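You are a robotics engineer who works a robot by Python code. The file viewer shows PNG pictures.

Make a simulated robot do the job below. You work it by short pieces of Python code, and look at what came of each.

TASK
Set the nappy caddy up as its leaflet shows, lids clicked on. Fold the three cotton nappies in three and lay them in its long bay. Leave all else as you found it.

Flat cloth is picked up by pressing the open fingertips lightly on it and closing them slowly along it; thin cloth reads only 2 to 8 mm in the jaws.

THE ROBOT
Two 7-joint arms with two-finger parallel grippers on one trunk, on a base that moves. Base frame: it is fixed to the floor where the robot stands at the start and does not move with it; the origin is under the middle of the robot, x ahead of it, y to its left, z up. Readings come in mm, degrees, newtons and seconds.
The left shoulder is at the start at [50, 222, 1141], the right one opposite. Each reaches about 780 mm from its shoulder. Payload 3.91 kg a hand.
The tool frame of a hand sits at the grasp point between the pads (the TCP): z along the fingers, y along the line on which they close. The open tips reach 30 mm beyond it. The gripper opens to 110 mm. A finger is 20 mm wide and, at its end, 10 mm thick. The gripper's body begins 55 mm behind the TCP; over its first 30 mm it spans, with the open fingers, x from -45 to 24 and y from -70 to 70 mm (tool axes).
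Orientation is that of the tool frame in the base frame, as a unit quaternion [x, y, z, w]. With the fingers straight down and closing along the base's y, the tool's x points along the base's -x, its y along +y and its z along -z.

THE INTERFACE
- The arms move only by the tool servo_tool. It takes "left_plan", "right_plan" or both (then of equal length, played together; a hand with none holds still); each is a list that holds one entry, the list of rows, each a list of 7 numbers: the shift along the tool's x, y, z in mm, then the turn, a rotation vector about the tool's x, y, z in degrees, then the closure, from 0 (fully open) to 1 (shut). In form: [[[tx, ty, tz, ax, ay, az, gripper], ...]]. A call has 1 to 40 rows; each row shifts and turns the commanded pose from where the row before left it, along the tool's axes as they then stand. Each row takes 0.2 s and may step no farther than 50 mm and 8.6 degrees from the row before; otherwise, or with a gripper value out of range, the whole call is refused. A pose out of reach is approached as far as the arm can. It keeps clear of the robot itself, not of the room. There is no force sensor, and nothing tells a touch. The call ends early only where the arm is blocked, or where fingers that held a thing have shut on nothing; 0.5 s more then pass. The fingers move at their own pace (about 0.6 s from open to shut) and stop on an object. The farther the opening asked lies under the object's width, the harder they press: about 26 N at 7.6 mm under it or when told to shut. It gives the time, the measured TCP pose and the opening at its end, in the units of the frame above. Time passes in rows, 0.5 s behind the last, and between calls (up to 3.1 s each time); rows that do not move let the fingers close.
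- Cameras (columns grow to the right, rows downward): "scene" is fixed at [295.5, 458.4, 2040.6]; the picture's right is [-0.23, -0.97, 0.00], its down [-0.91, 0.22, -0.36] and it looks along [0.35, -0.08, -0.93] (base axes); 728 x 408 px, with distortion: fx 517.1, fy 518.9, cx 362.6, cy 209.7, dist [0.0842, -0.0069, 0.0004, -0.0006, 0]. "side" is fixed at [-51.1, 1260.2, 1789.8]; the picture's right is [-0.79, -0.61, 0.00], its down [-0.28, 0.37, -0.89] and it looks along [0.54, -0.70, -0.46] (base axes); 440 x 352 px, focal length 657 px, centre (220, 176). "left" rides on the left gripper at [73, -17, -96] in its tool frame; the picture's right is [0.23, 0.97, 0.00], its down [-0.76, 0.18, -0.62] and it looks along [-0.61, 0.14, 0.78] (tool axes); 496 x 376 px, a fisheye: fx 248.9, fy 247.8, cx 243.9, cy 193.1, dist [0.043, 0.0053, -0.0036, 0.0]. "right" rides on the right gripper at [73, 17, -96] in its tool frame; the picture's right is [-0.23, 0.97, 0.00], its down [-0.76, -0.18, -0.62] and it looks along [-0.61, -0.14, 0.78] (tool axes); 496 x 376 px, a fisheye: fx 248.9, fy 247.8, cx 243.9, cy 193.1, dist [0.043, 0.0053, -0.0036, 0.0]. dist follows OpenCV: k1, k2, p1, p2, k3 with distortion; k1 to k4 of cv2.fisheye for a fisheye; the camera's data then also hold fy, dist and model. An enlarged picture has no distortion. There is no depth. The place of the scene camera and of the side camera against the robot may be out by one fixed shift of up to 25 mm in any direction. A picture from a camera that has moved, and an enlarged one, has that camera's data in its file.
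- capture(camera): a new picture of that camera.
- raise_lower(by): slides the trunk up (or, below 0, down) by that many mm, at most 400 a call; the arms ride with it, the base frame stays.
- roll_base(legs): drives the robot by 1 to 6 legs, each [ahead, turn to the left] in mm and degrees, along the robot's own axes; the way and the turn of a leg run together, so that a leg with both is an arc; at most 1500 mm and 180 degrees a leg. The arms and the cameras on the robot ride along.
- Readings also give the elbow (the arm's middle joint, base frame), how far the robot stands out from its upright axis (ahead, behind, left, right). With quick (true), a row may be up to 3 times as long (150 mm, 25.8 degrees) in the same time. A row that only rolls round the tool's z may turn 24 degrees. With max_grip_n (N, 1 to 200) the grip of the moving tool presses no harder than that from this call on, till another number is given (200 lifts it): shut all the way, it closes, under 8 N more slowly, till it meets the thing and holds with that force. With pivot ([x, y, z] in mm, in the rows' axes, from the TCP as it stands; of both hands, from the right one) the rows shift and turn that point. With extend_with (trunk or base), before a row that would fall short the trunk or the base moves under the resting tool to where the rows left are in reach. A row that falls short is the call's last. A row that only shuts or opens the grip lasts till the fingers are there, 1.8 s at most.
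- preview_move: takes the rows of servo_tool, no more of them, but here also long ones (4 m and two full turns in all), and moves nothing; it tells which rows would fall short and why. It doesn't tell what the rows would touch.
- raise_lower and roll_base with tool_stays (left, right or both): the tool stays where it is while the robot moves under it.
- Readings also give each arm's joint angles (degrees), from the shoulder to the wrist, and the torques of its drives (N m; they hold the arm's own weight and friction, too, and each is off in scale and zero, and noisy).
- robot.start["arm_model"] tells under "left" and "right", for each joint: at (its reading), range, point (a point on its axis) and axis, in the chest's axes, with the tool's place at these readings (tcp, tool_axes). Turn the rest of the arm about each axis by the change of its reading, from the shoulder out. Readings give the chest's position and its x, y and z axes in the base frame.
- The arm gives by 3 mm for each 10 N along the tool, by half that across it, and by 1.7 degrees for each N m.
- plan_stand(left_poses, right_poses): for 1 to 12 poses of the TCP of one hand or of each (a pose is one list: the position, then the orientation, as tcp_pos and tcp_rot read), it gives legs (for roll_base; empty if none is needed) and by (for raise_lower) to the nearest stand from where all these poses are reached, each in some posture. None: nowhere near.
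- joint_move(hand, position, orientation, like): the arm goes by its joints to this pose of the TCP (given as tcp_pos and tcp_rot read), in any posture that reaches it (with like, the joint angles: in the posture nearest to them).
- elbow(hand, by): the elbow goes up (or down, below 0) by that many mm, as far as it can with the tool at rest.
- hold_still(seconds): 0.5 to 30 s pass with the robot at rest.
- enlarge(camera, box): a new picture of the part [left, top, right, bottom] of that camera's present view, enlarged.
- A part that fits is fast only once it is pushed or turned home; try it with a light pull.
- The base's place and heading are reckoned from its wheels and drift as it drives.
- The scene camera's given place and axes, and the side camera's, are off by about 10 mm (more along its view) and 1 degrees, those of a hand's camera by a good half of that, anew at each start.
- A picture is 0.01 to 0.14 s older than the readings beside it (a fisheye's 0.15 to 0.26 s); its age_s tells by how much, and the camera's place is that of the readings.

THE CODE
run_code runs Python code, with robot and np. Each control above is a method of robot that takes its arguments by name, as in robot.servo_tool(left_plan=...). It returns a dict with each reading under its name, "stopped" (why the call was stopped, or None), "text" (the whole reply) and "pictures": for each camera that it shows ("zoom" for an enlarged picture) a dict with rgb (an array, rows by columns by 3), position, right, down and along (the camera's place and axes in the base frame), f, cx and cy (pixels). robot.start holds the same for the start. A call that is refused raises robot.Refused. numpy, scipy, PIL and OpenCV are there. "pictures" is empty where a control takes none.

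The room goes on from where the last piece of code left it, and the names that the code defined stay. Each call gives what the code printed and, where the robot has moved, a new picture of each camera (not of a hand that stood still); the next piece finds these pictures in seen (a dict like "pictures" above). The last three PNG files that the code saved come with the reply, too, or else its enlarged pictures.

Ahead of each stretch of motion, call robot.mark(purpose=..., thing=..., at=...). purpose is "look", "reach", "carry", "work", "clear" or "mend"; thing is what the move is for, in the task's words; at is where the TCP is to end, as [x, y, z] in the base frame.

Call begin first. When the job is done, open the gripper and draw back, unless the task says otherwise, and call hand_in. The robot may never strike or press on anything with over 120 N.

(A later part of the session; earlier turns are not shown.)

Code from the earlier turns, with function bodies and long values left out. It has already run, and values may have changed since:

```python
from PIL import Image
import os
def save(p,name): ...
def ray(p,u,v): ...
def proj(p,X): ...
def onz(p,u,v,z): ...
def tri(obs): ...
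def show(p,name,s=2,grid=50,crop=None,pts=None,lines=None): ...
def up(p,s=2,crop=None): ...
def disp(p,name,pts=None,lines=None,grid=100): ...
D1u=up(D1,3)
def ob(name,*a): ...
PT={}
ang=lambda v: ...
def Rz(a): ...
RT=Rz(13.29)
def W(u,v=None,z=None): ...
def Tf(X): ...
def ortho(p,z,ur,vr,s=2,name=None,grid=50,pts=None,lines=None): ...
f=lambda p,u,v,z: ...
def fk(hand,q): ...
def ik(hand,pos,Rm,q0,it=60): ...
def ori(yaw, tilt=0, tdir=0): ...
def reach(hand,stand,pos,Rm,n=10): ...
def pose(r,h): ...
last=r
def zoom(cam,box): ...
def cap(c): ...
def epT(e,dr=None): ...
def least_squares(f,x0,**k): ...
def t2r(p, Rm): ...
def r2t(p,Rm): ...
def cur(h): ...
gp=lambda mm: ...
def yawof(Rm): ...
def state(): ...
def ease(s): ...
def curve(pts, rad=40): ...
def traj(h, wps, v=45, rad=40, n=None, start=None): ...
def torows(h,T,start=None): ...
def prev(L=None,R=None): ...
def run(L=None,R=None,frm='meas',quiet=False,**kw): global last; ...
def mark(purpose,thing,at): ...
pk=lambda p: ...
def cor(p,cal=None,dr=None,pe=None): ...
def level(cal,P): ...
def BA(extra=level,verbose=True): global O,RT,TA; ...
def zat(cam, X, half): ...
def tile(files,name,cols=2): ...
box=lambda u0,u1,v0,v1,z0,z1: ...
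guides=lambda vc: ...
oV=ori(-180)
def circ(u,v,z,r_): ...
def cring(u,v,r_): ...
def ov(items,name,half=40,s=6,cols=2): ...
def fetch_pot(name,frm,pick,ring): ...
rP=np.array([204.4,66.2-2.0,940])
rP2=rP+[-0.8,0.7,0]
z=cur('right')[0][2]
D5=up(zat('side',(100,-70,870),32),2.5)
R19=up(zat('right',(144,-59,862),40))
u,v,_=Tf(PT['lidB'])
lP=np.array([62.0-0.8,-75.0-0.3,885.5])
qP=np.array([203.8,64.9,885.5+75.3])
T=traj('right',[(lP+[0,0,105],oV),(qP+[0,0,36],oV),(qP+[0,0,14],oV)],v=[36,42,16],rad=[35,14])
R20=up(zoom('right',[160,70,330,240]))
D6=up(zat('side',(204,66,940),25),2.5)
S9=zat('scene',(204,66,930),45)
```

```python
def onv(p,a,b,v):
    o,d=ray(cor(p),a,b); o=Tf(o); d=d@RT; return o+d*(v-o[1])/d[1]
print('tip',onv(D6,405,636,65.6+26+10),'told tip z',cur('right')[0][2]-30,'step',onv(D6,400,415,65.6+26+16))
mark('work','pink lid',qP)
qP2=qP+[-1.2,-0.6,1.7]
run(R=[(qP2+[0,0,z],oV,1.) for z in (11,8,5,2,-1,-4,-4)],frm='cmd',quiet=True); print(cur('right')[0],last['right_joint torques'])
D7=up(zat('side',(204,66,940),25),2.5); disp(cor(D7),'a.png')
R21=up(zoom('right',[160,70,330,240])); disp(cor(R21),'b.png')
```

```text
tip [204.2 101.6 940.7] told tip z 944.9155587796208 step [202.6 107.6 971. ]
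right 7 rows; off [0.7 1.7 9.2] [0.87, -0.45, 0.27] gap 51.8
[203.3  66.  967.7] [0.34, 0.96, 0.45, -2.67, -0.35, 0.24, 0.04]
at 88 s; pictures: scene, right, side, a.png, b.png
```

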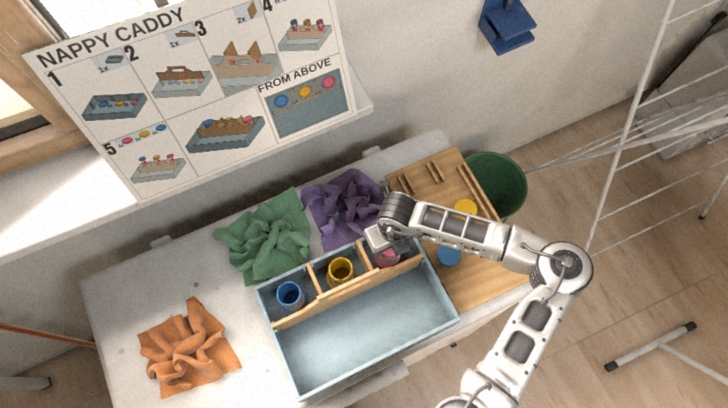

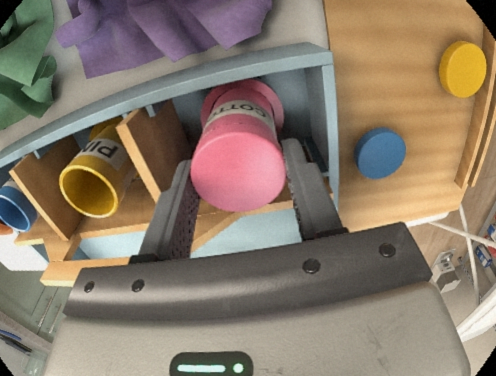

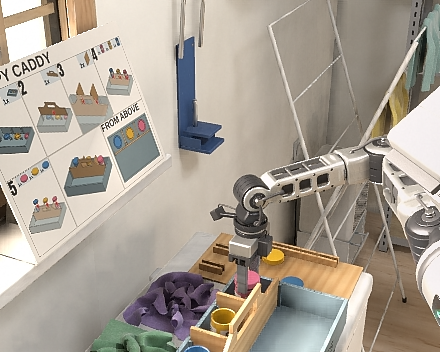

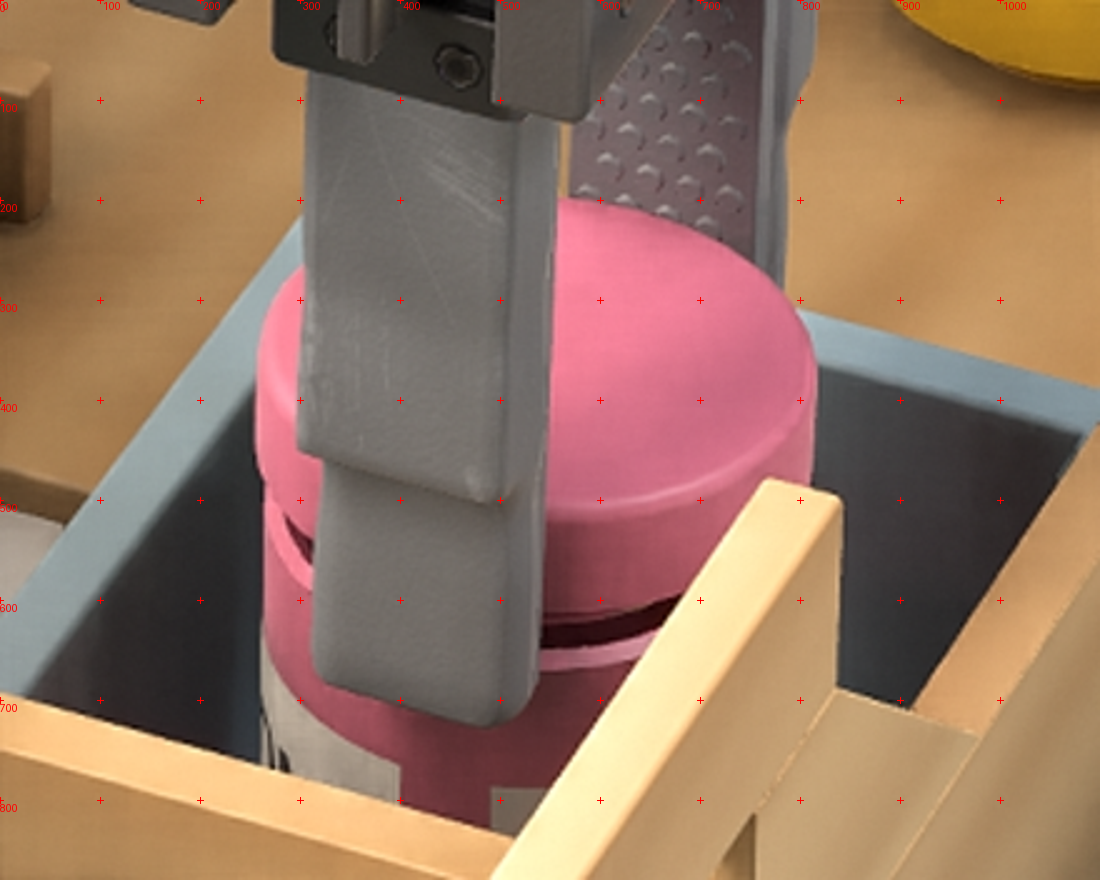

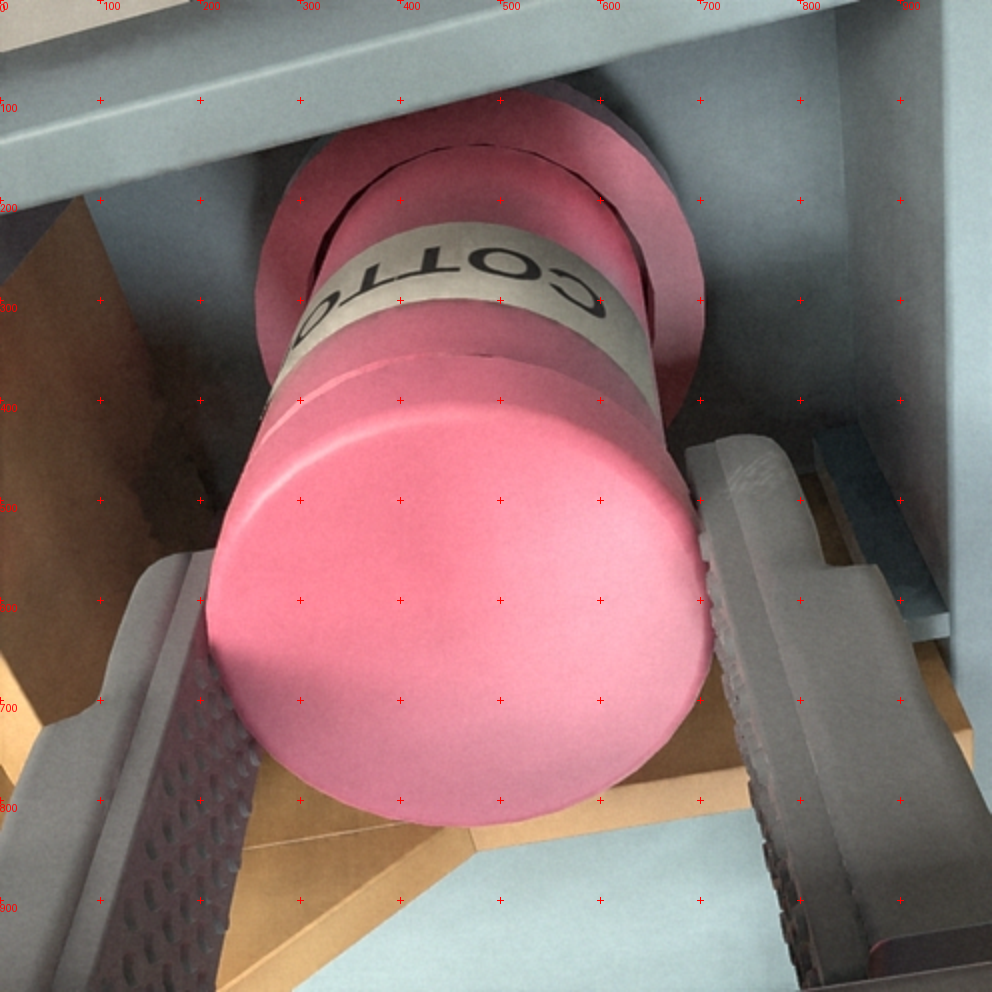

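```python
mark('mend','pink lid',qP2+[0,0,10])
q=qP2+[0.3,0.5,0]
run(R=[(q+[0,0,4.5],oV,1.),(q+[0,0,4.5],oV,gp(61)),(q+[0,0,7],oV,gp(61)),(q+[0,0,11],oV,gp(61))],frm='cmd',quiet=True); print(cur('right')[0],last['right_joint torques'])
D8=up(zat('side',(204,66,940),25),2.5); disp(cor(D8),'a.png',lines=[circ(204.6,66,933,26.2),circ(204.6,66,945,27.3)])
R22=up(zoom('right',[160,70,330,240])); disp(cor(R22),'b.png')
```

```text
right 4 rows; off [ 0.4 -0.2  0.1] [0.34, -0.05, 0.27] gap 60.8
[203.3  64.6 973.6] [5.83, 2.38, 5.68, -3.02, -0.03, 0.2, 0.05]
at 89 s; pictures: scene, right, side, a.png, b.png
```

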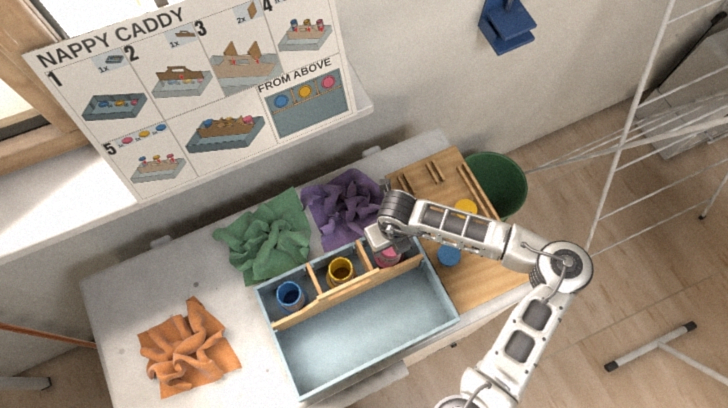

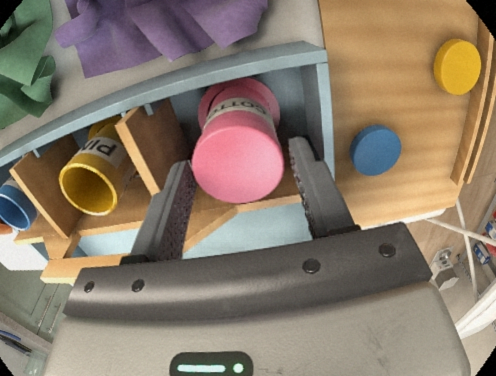

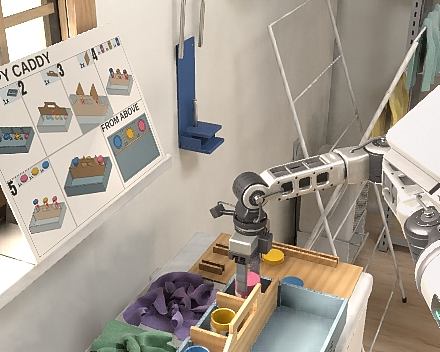

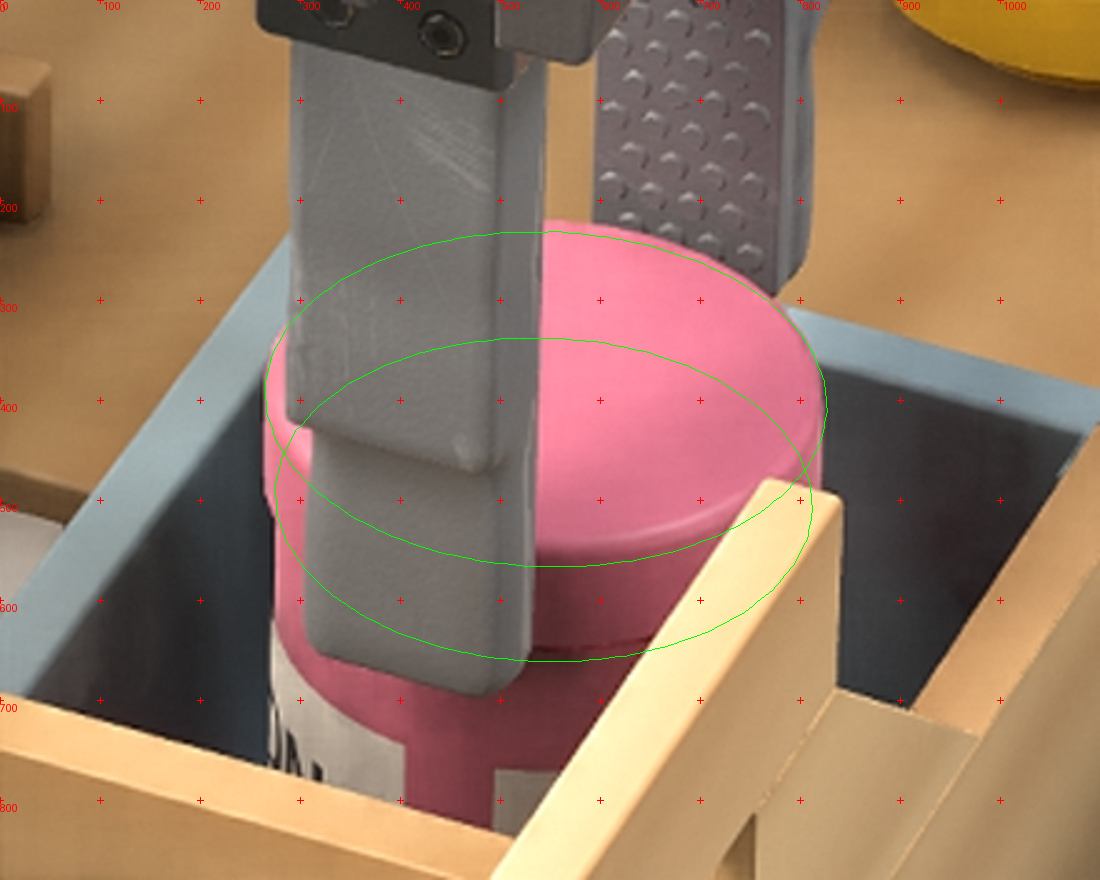

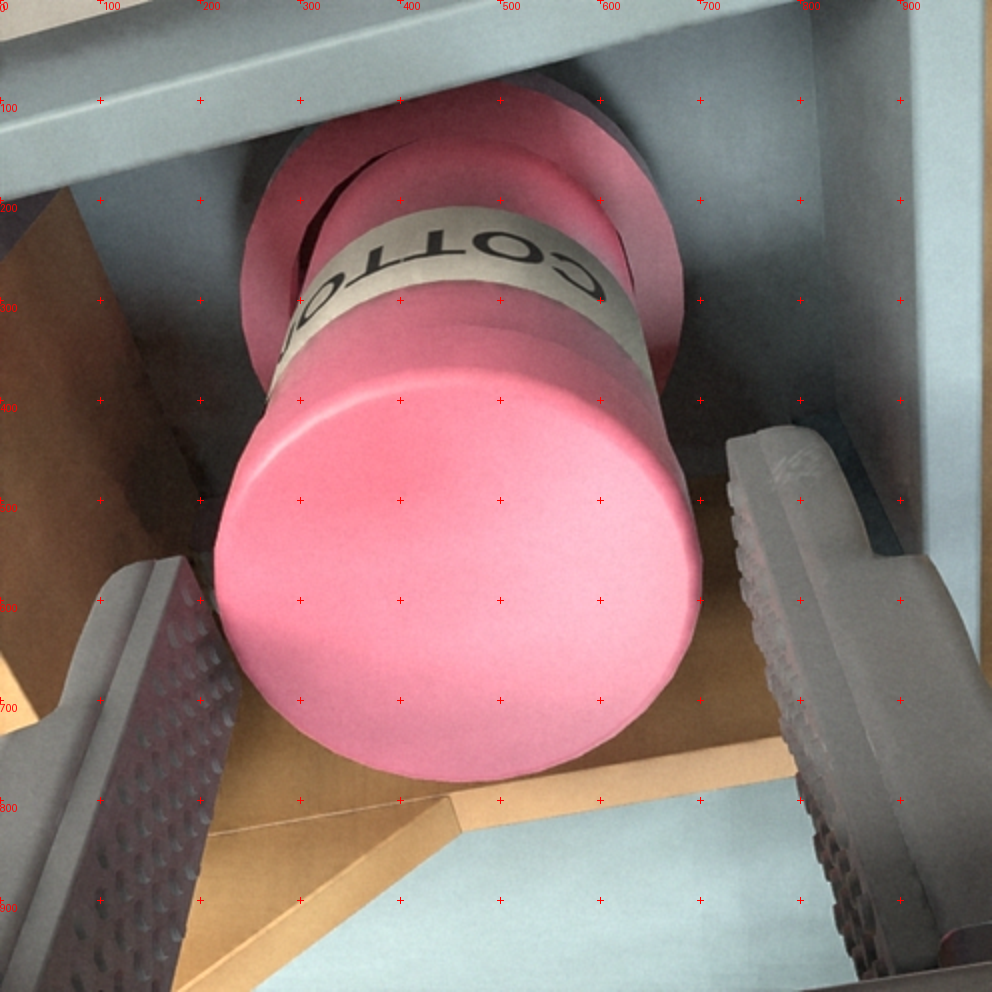

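```python
mark('work','pink lid',q+[0,0,9])
q=np.array([203.4,64.9,973.5])
run(R=[(q,oV,1.)],frm='cmd',quiet=True); z0=cur('right')[0]; print(z0)
run(R=[(q+[0,0,z],oV,1.) for z in (-3,-6,-9,-11,-11)],frm='cmd',quiet=True); print(cur('right')[0]-z0,last['right_joint torques'])
D9=up(zat('side',(204,66,940),25),2.5); disp(cor(D9),'a.png',lines=[circ(204.6,66,933,26.2),circ(204.6,66,945,27.3)])
R23=up(zoom('right',[160,70,330,240])); disp(cor(R23),'b.png')
```

```text
right 1 rows; off [0.9 0.1 0.3] [0.34, -0.05, 0.27] gap 51.1
[204.3  65.  973.8]
right 5 rows; off [0.6 0.2 9.7] [0.31, -0.28, 0.27] gap 51.1
[-0.3  0.2 -1.6] [0.61, -0.05, 1.26, -2.99, -0.11, -0.37, 0.09]
at 91 s; pictures: scene, right, side, a.png, b.png
```

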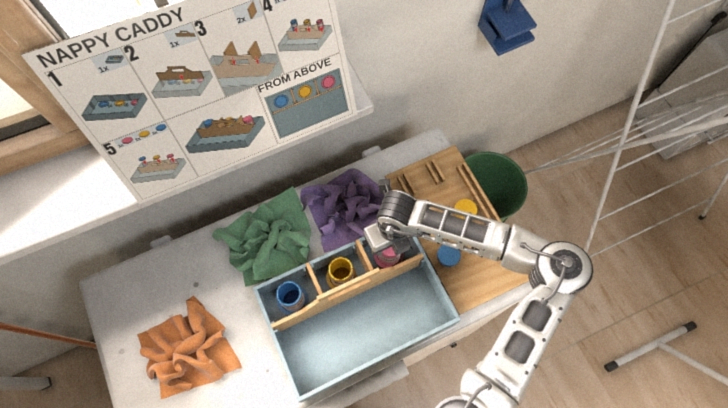

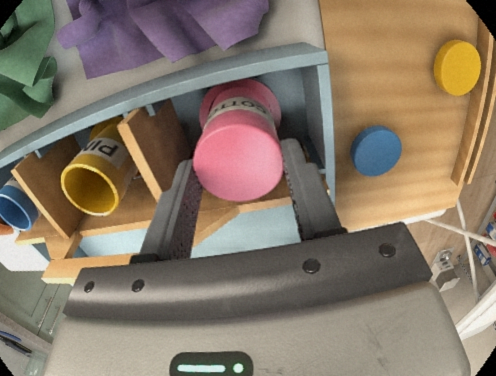

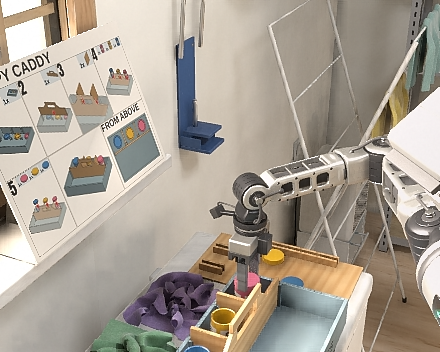

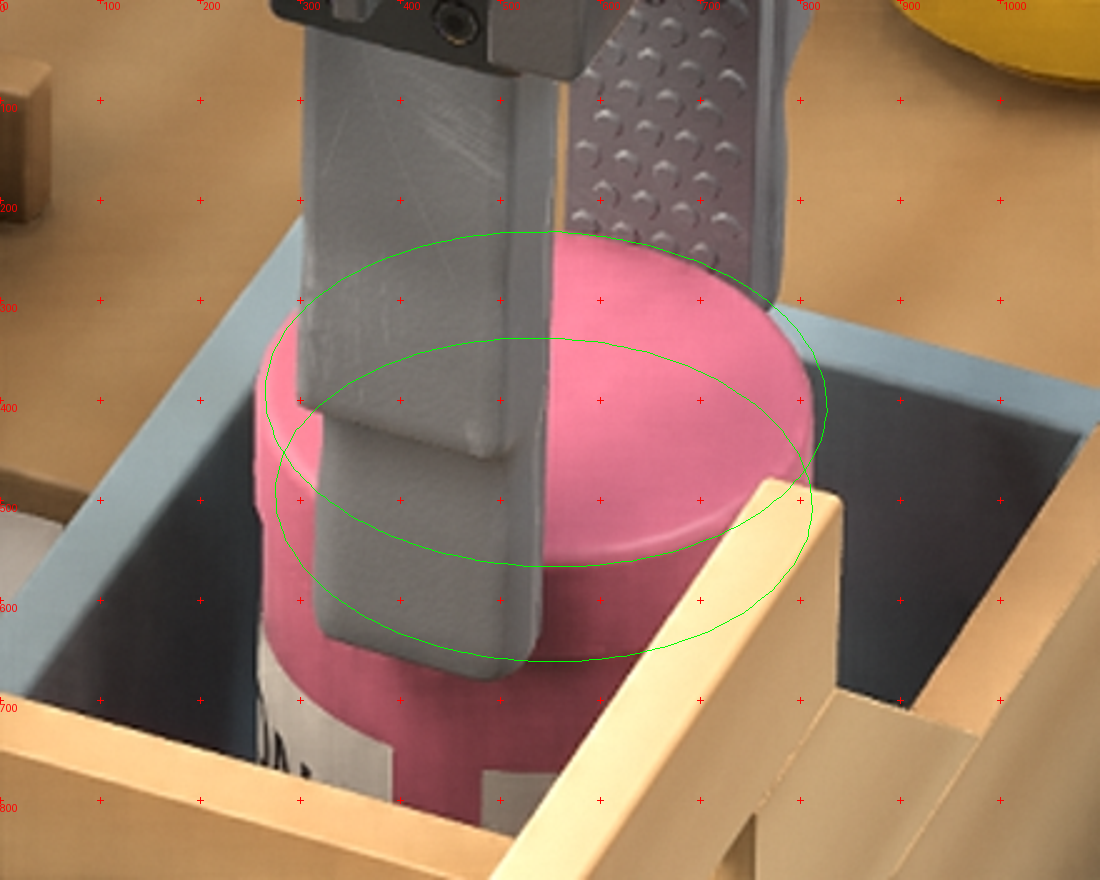

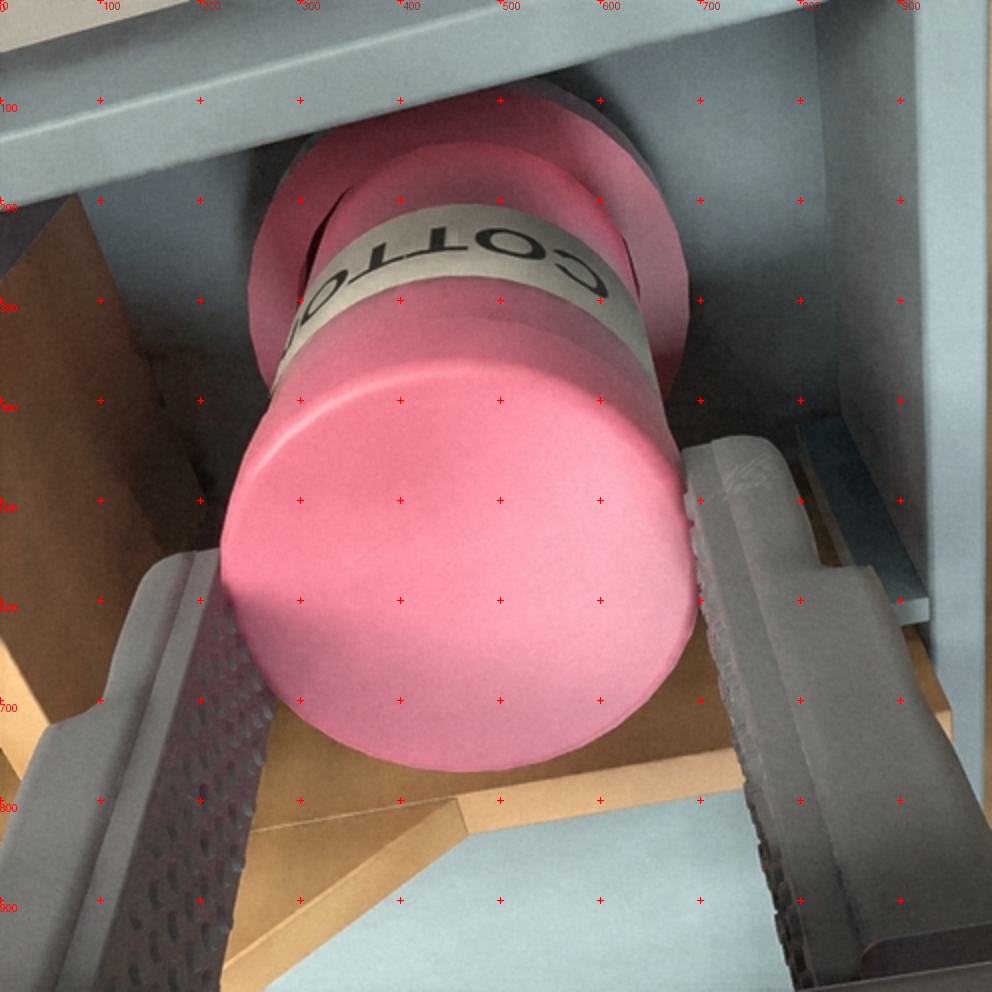

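```python
run(R=[(q+[0,0,z],oV,1.) for z in (-4,0,3)],frm='cmd',quiet=True); print(cur('right')[0]-z0,last['right_joint torques'])
D10=up(zat('side',(204,66,940),25),2.5); disp(cor(D10),'a.png',lines=[circ(204.6,66,933,26.2),circ(204.6,66,945,27.3)])
R24=up(zoom('right',[160,70,330,240])); disp(cor(R24),'b.png')
```

```text
right 3 rows; off [0.9 0.1 0.1] [0.34, -0.05, 0.27] gap 51.1
[-0.   0.   2.8] [6.03, 2.36, 6.23, -2.58, -0.05, 0.11, 0.09]
at 92 s; pictures: scene, right, side, a.png, b.png
```

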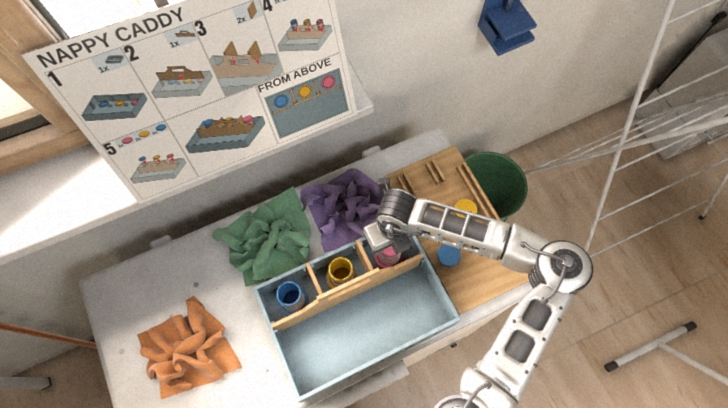

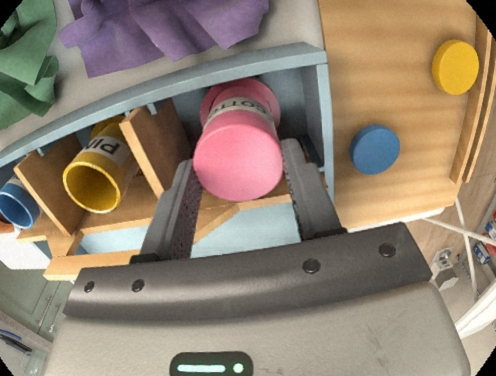

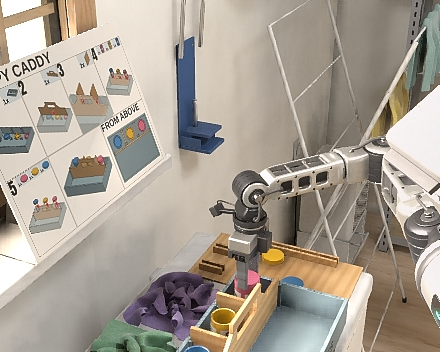

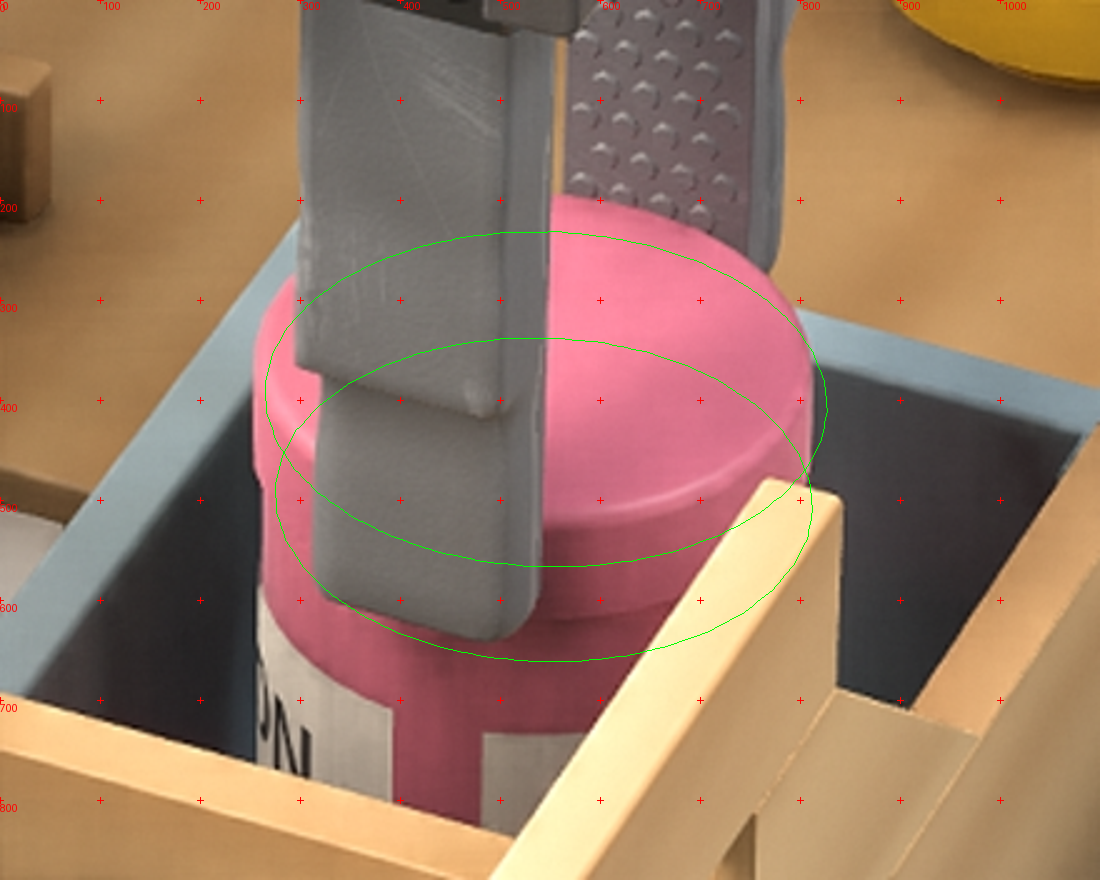

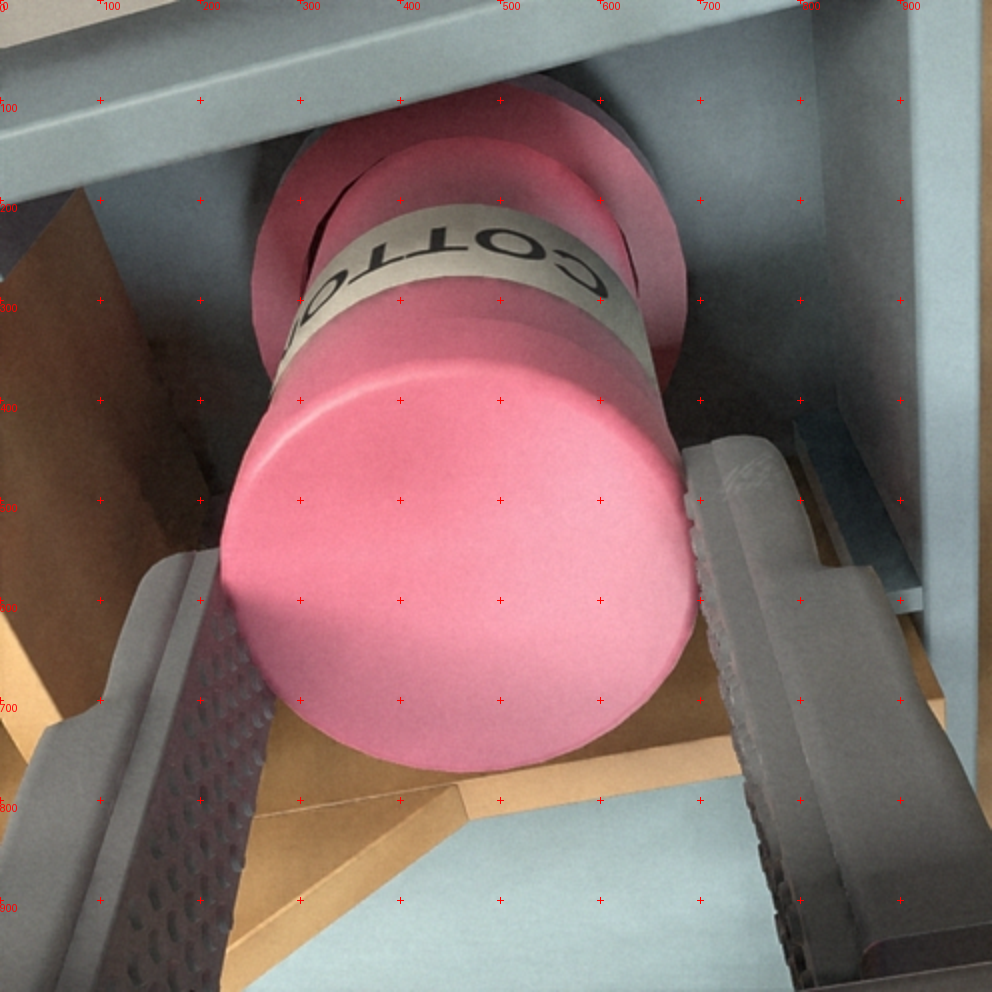

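```python
run(R=[(q+[0,0,z],oV,1.) for z in (0,-3)],frm='cmd',quiet=True); print(cur('right')[0]-z0)
mark('clear','pink lid',q+[0,0,25])
run(R=[(q+[0,0,-2],oV,gp(62))]*2,frm='cmd',quiet=True)
lB=np.array([144.0-0.2,-59.0-0.5,895.3])
mark('reach','blue lid',lB)
T=traj('right',[(q+[0,0,30],oV,63),(lB+[0,-1,98],oV,65),(lB+[0,0,30],oV),(lB,oV)],v=[25,42,35,18],rad=[14,25,5])
T+=[(lB,oV,1.)]
run(R=T,frm='cmd',quiet=True); print(cur('right')[0])
assert 50<last['right_finger_gap']<58
qB=np.array([204.3,306.9,895.3+76])
mark('carry','blue lid',qB)
T=traj('right',[(lB+[0,0,105],oV),((204,30,1004),oV),(qB+[0,0,33],oV),(qB+[0,0,14],oV)],v=[36,42,46,16],rad=[30,30,14])
run(R=T,frm='cmd')
R25=up(zoom('right',[160,70,330,240])); disp(cor(R25),'a.png')
S9=zat('scene',(204,308,930),45)
ov([(R25,204.8,308.4,959.3,[27.3]),(R25,204.8,308.4,933,[26.2,23.2]),(S9,204.8,308.4,959.3,[27.3]),(S9,204.8,308.4,933,[26.2,23.2])],'c.png',cols=2)
```

```text
right 2 rows; off [ 0.7 -0.2  2. ] [0.34, -0.05, 0.27] gap 51.1
[-0.2 -0.3 -1.3]
right 2 rows; off [ 0.6 -0.2 -0.2] [0.34, -0.05, 0.27] gap 61.9
right 11 rows; off [ 1.3 -0.   0. ] [0.32, -0.16, 0.27] gap 51.8
[145.1 -59.5 895.3]
right 14 rows; off [-0.   0.6  0.7] [0.22, -0.04, 0.27] gap 51.8
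left [-166.9  691.9 1136.7] yaw 27.3 z-axis [-0.0, 0.002, -1.0] gap 110.2 q [-8.3, 121.3, 27.8, 129.4, -55.2, 83.3, -132.7] tq [5.11, 5.81, 3.96, -2.78, 0.01, 0.04, -0.03]
right [204.3 307.5 986. ] yaw -179.7 z-axis [0.001, 0.004, -1.0] gap 51.8 q [76.5, 51.4, -75.2, 101.6, -97.3, 95.5, 75.8] tq [11.55, -0.98, 6.03, -2.06, -0.04, 0.0, 0.05]
t 99.3 chest [67.5, 441.8, 1191.0] stopped None
at 99 s; pictures: scene, right, side, a.png, c.png
```

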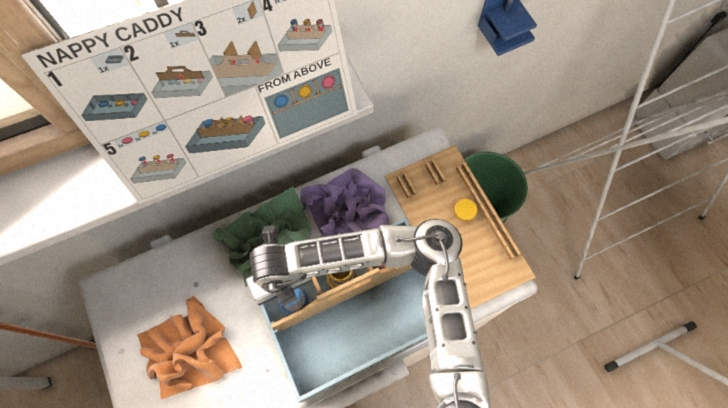

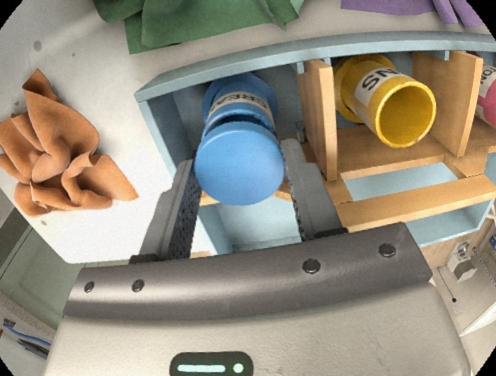

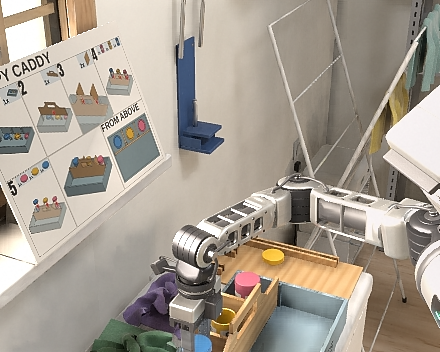

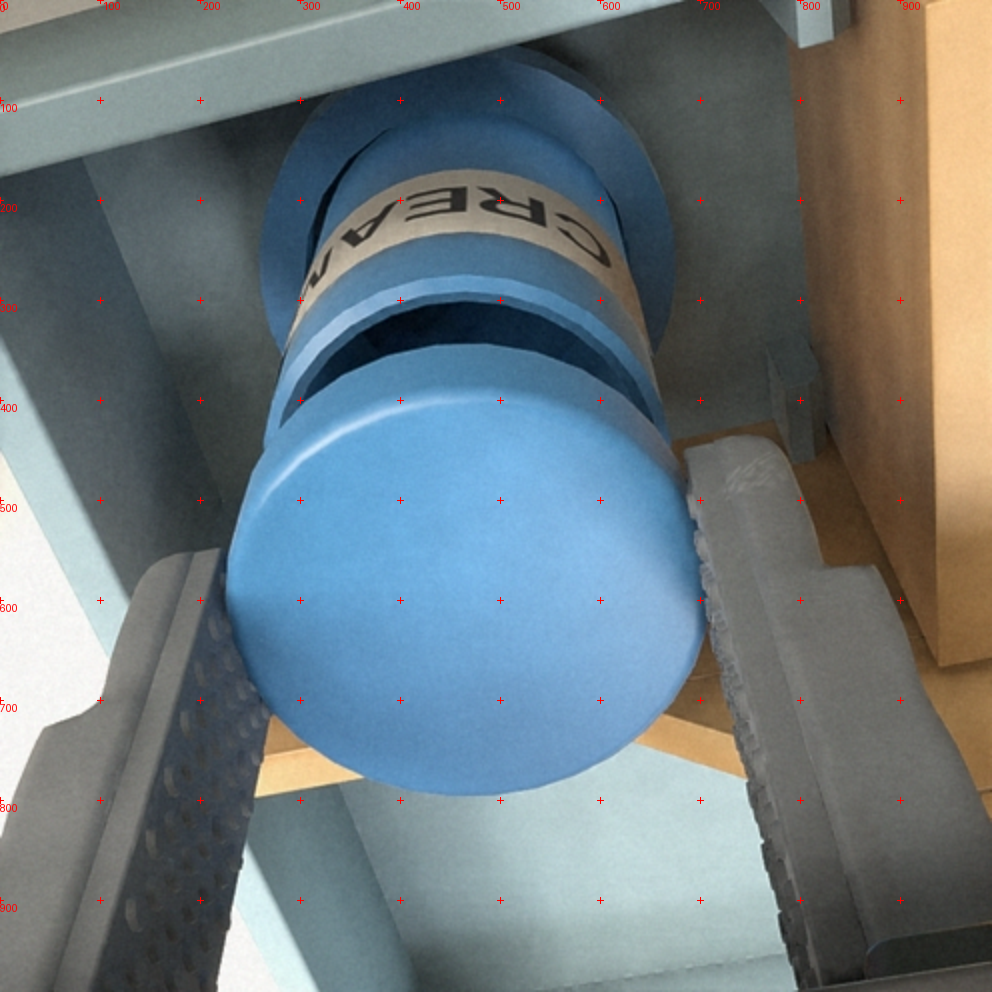

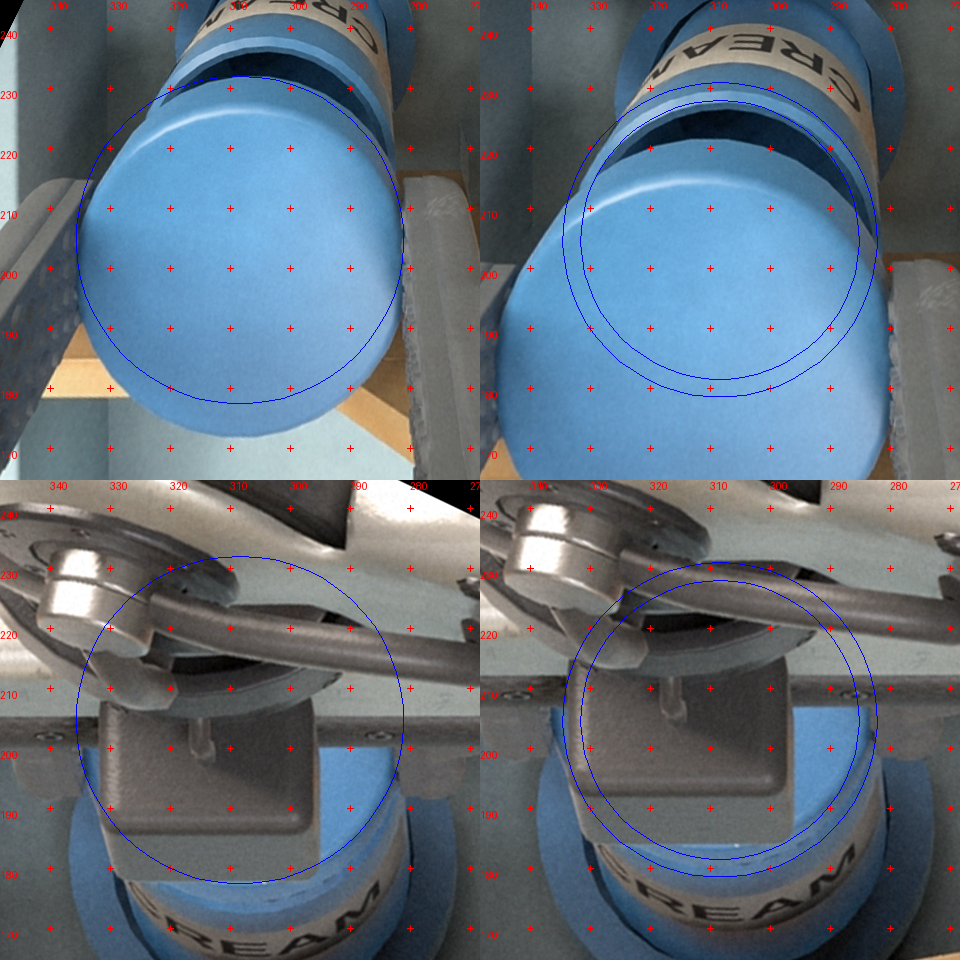

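```python
mark('work','blue lid',qB)
qB2=qB+[1.4,-0.2,0]
run(R=[(qB2+[0,0,z],oV,1.) for z in (11,8,5,2,-1,-4,-7,-9.5,-9.5)],frm='cmd',quiet=True); print(cur('right')[0],last['right_joint torques'])
R26=up(zoom('right',[160,70,330,240])); disp(cor(R26),'a.png')
D11=up(zat('side',(204,300,955),25),2.5); disp(cor(D11),'b.png',lines=[circ(204.8,308.4,945,27.3)])
```

```text
right 9 rows; off [-0.5  0.3  8.3] [-0.04, -0.35, 0.27] gap 51.8
[205.2 307.  970.1] [6.39, -1.53, 2.18, -3.27, -0.11, -0.39, 0.09]
at 101 s; pictures: scene, right, side, a.png, b.png
```

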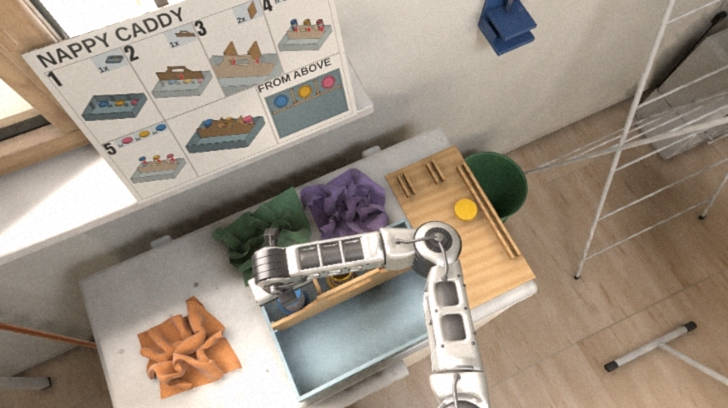

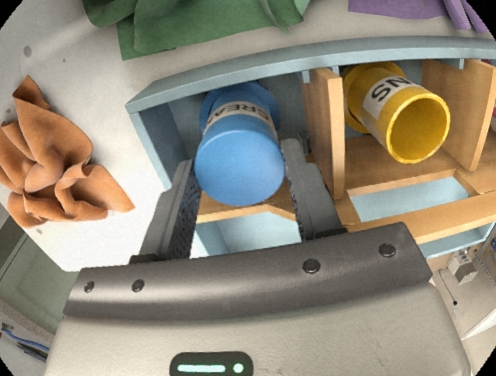

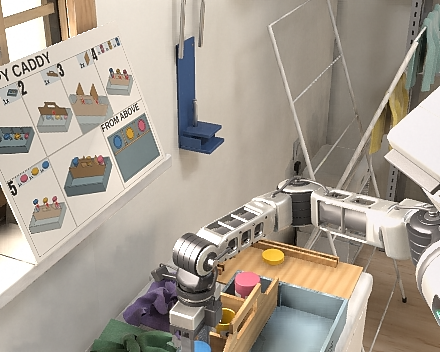

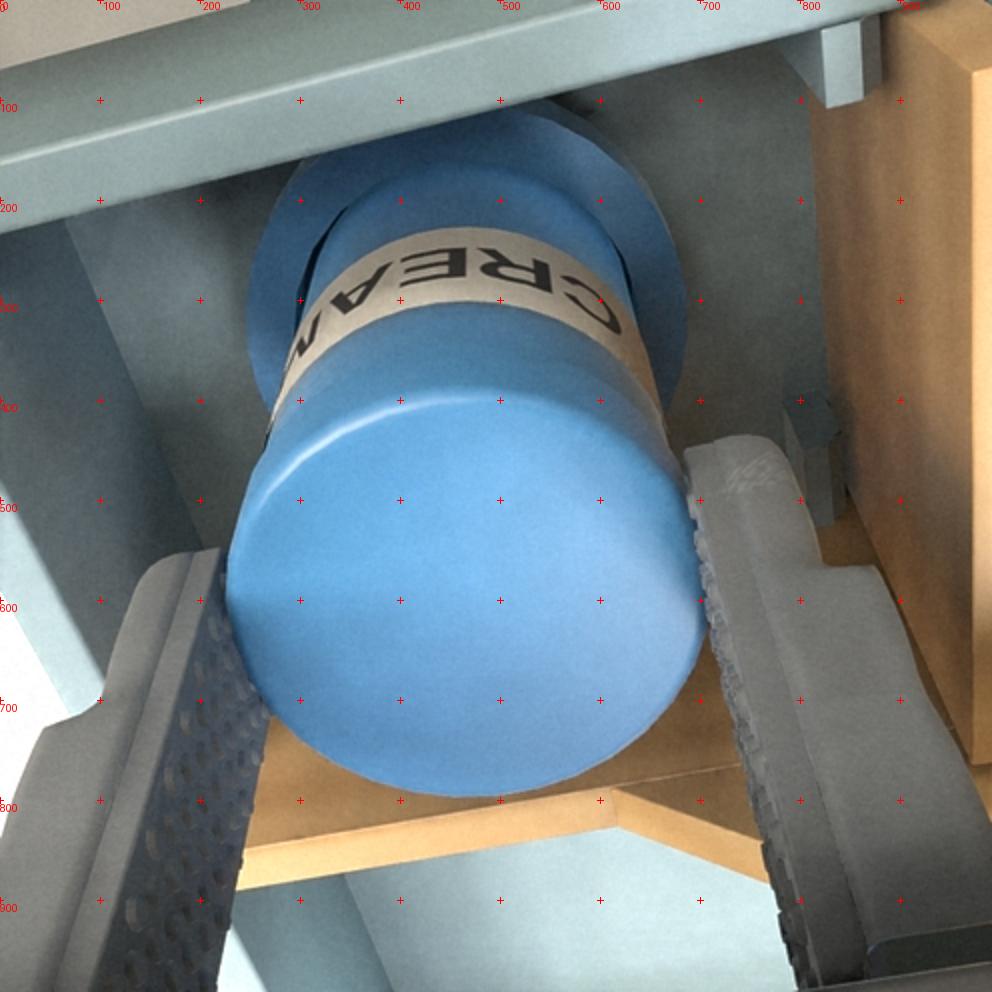

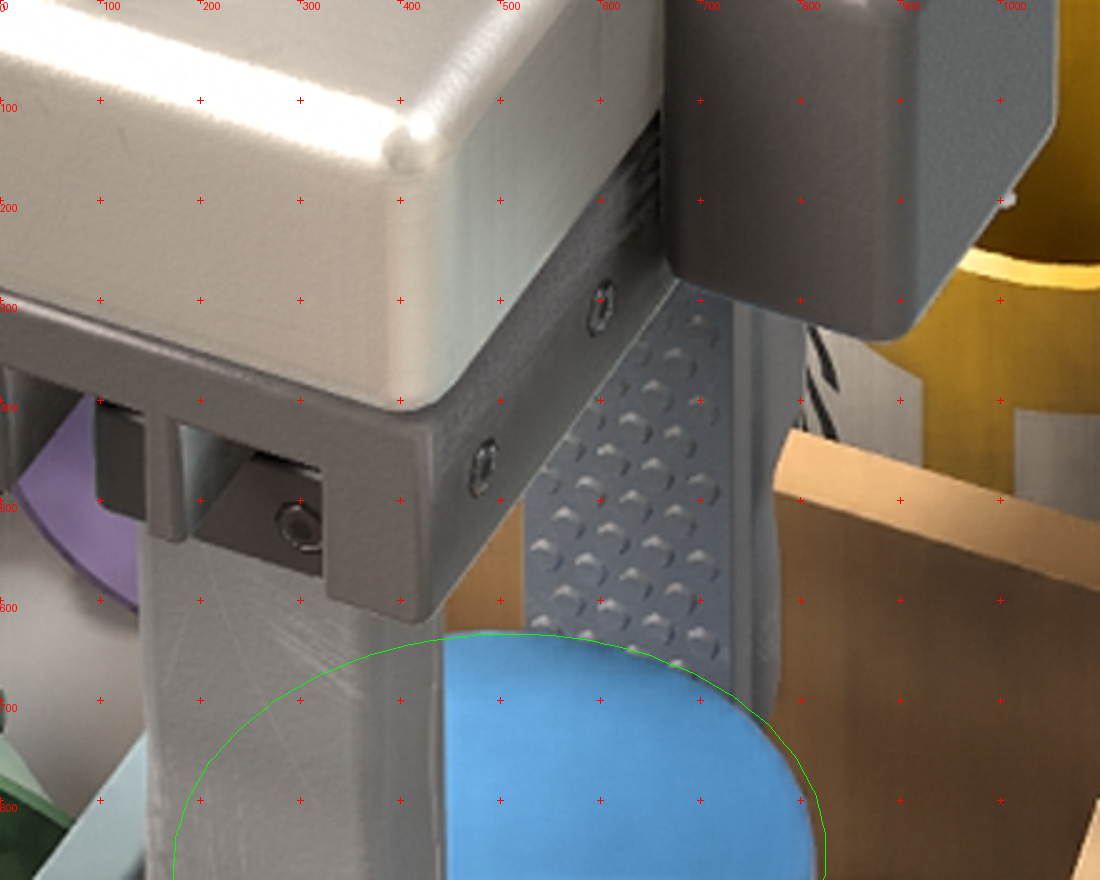

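```python
run(R=[(qB2+[0,0,z],oV,1.) for z in (-3,1,3.5)],frm='cmd',quiet=True); print(cur('right')[0])
R27=up(zoom('right',[160,70,330,240])); 
Image.fromarray(np.hstack([R26['rgb'][80:560,200:760],R27['rgb'][80:560,200:760]])).save('a.png')
D12=up(zat('side',(204,300,955),25),2.5); disp(cor(D12),'b.png',lines=[circ(204.8,308.4,945,27.3)])
```

```text
right 3 rows; off [-0.3 -0.1  0.7] [0.34, -0.05, 0.38] gap 51.8
[205.4 306.6 975.5]
at 102 s; pictures: scene, right, side, a.png, b.png
```

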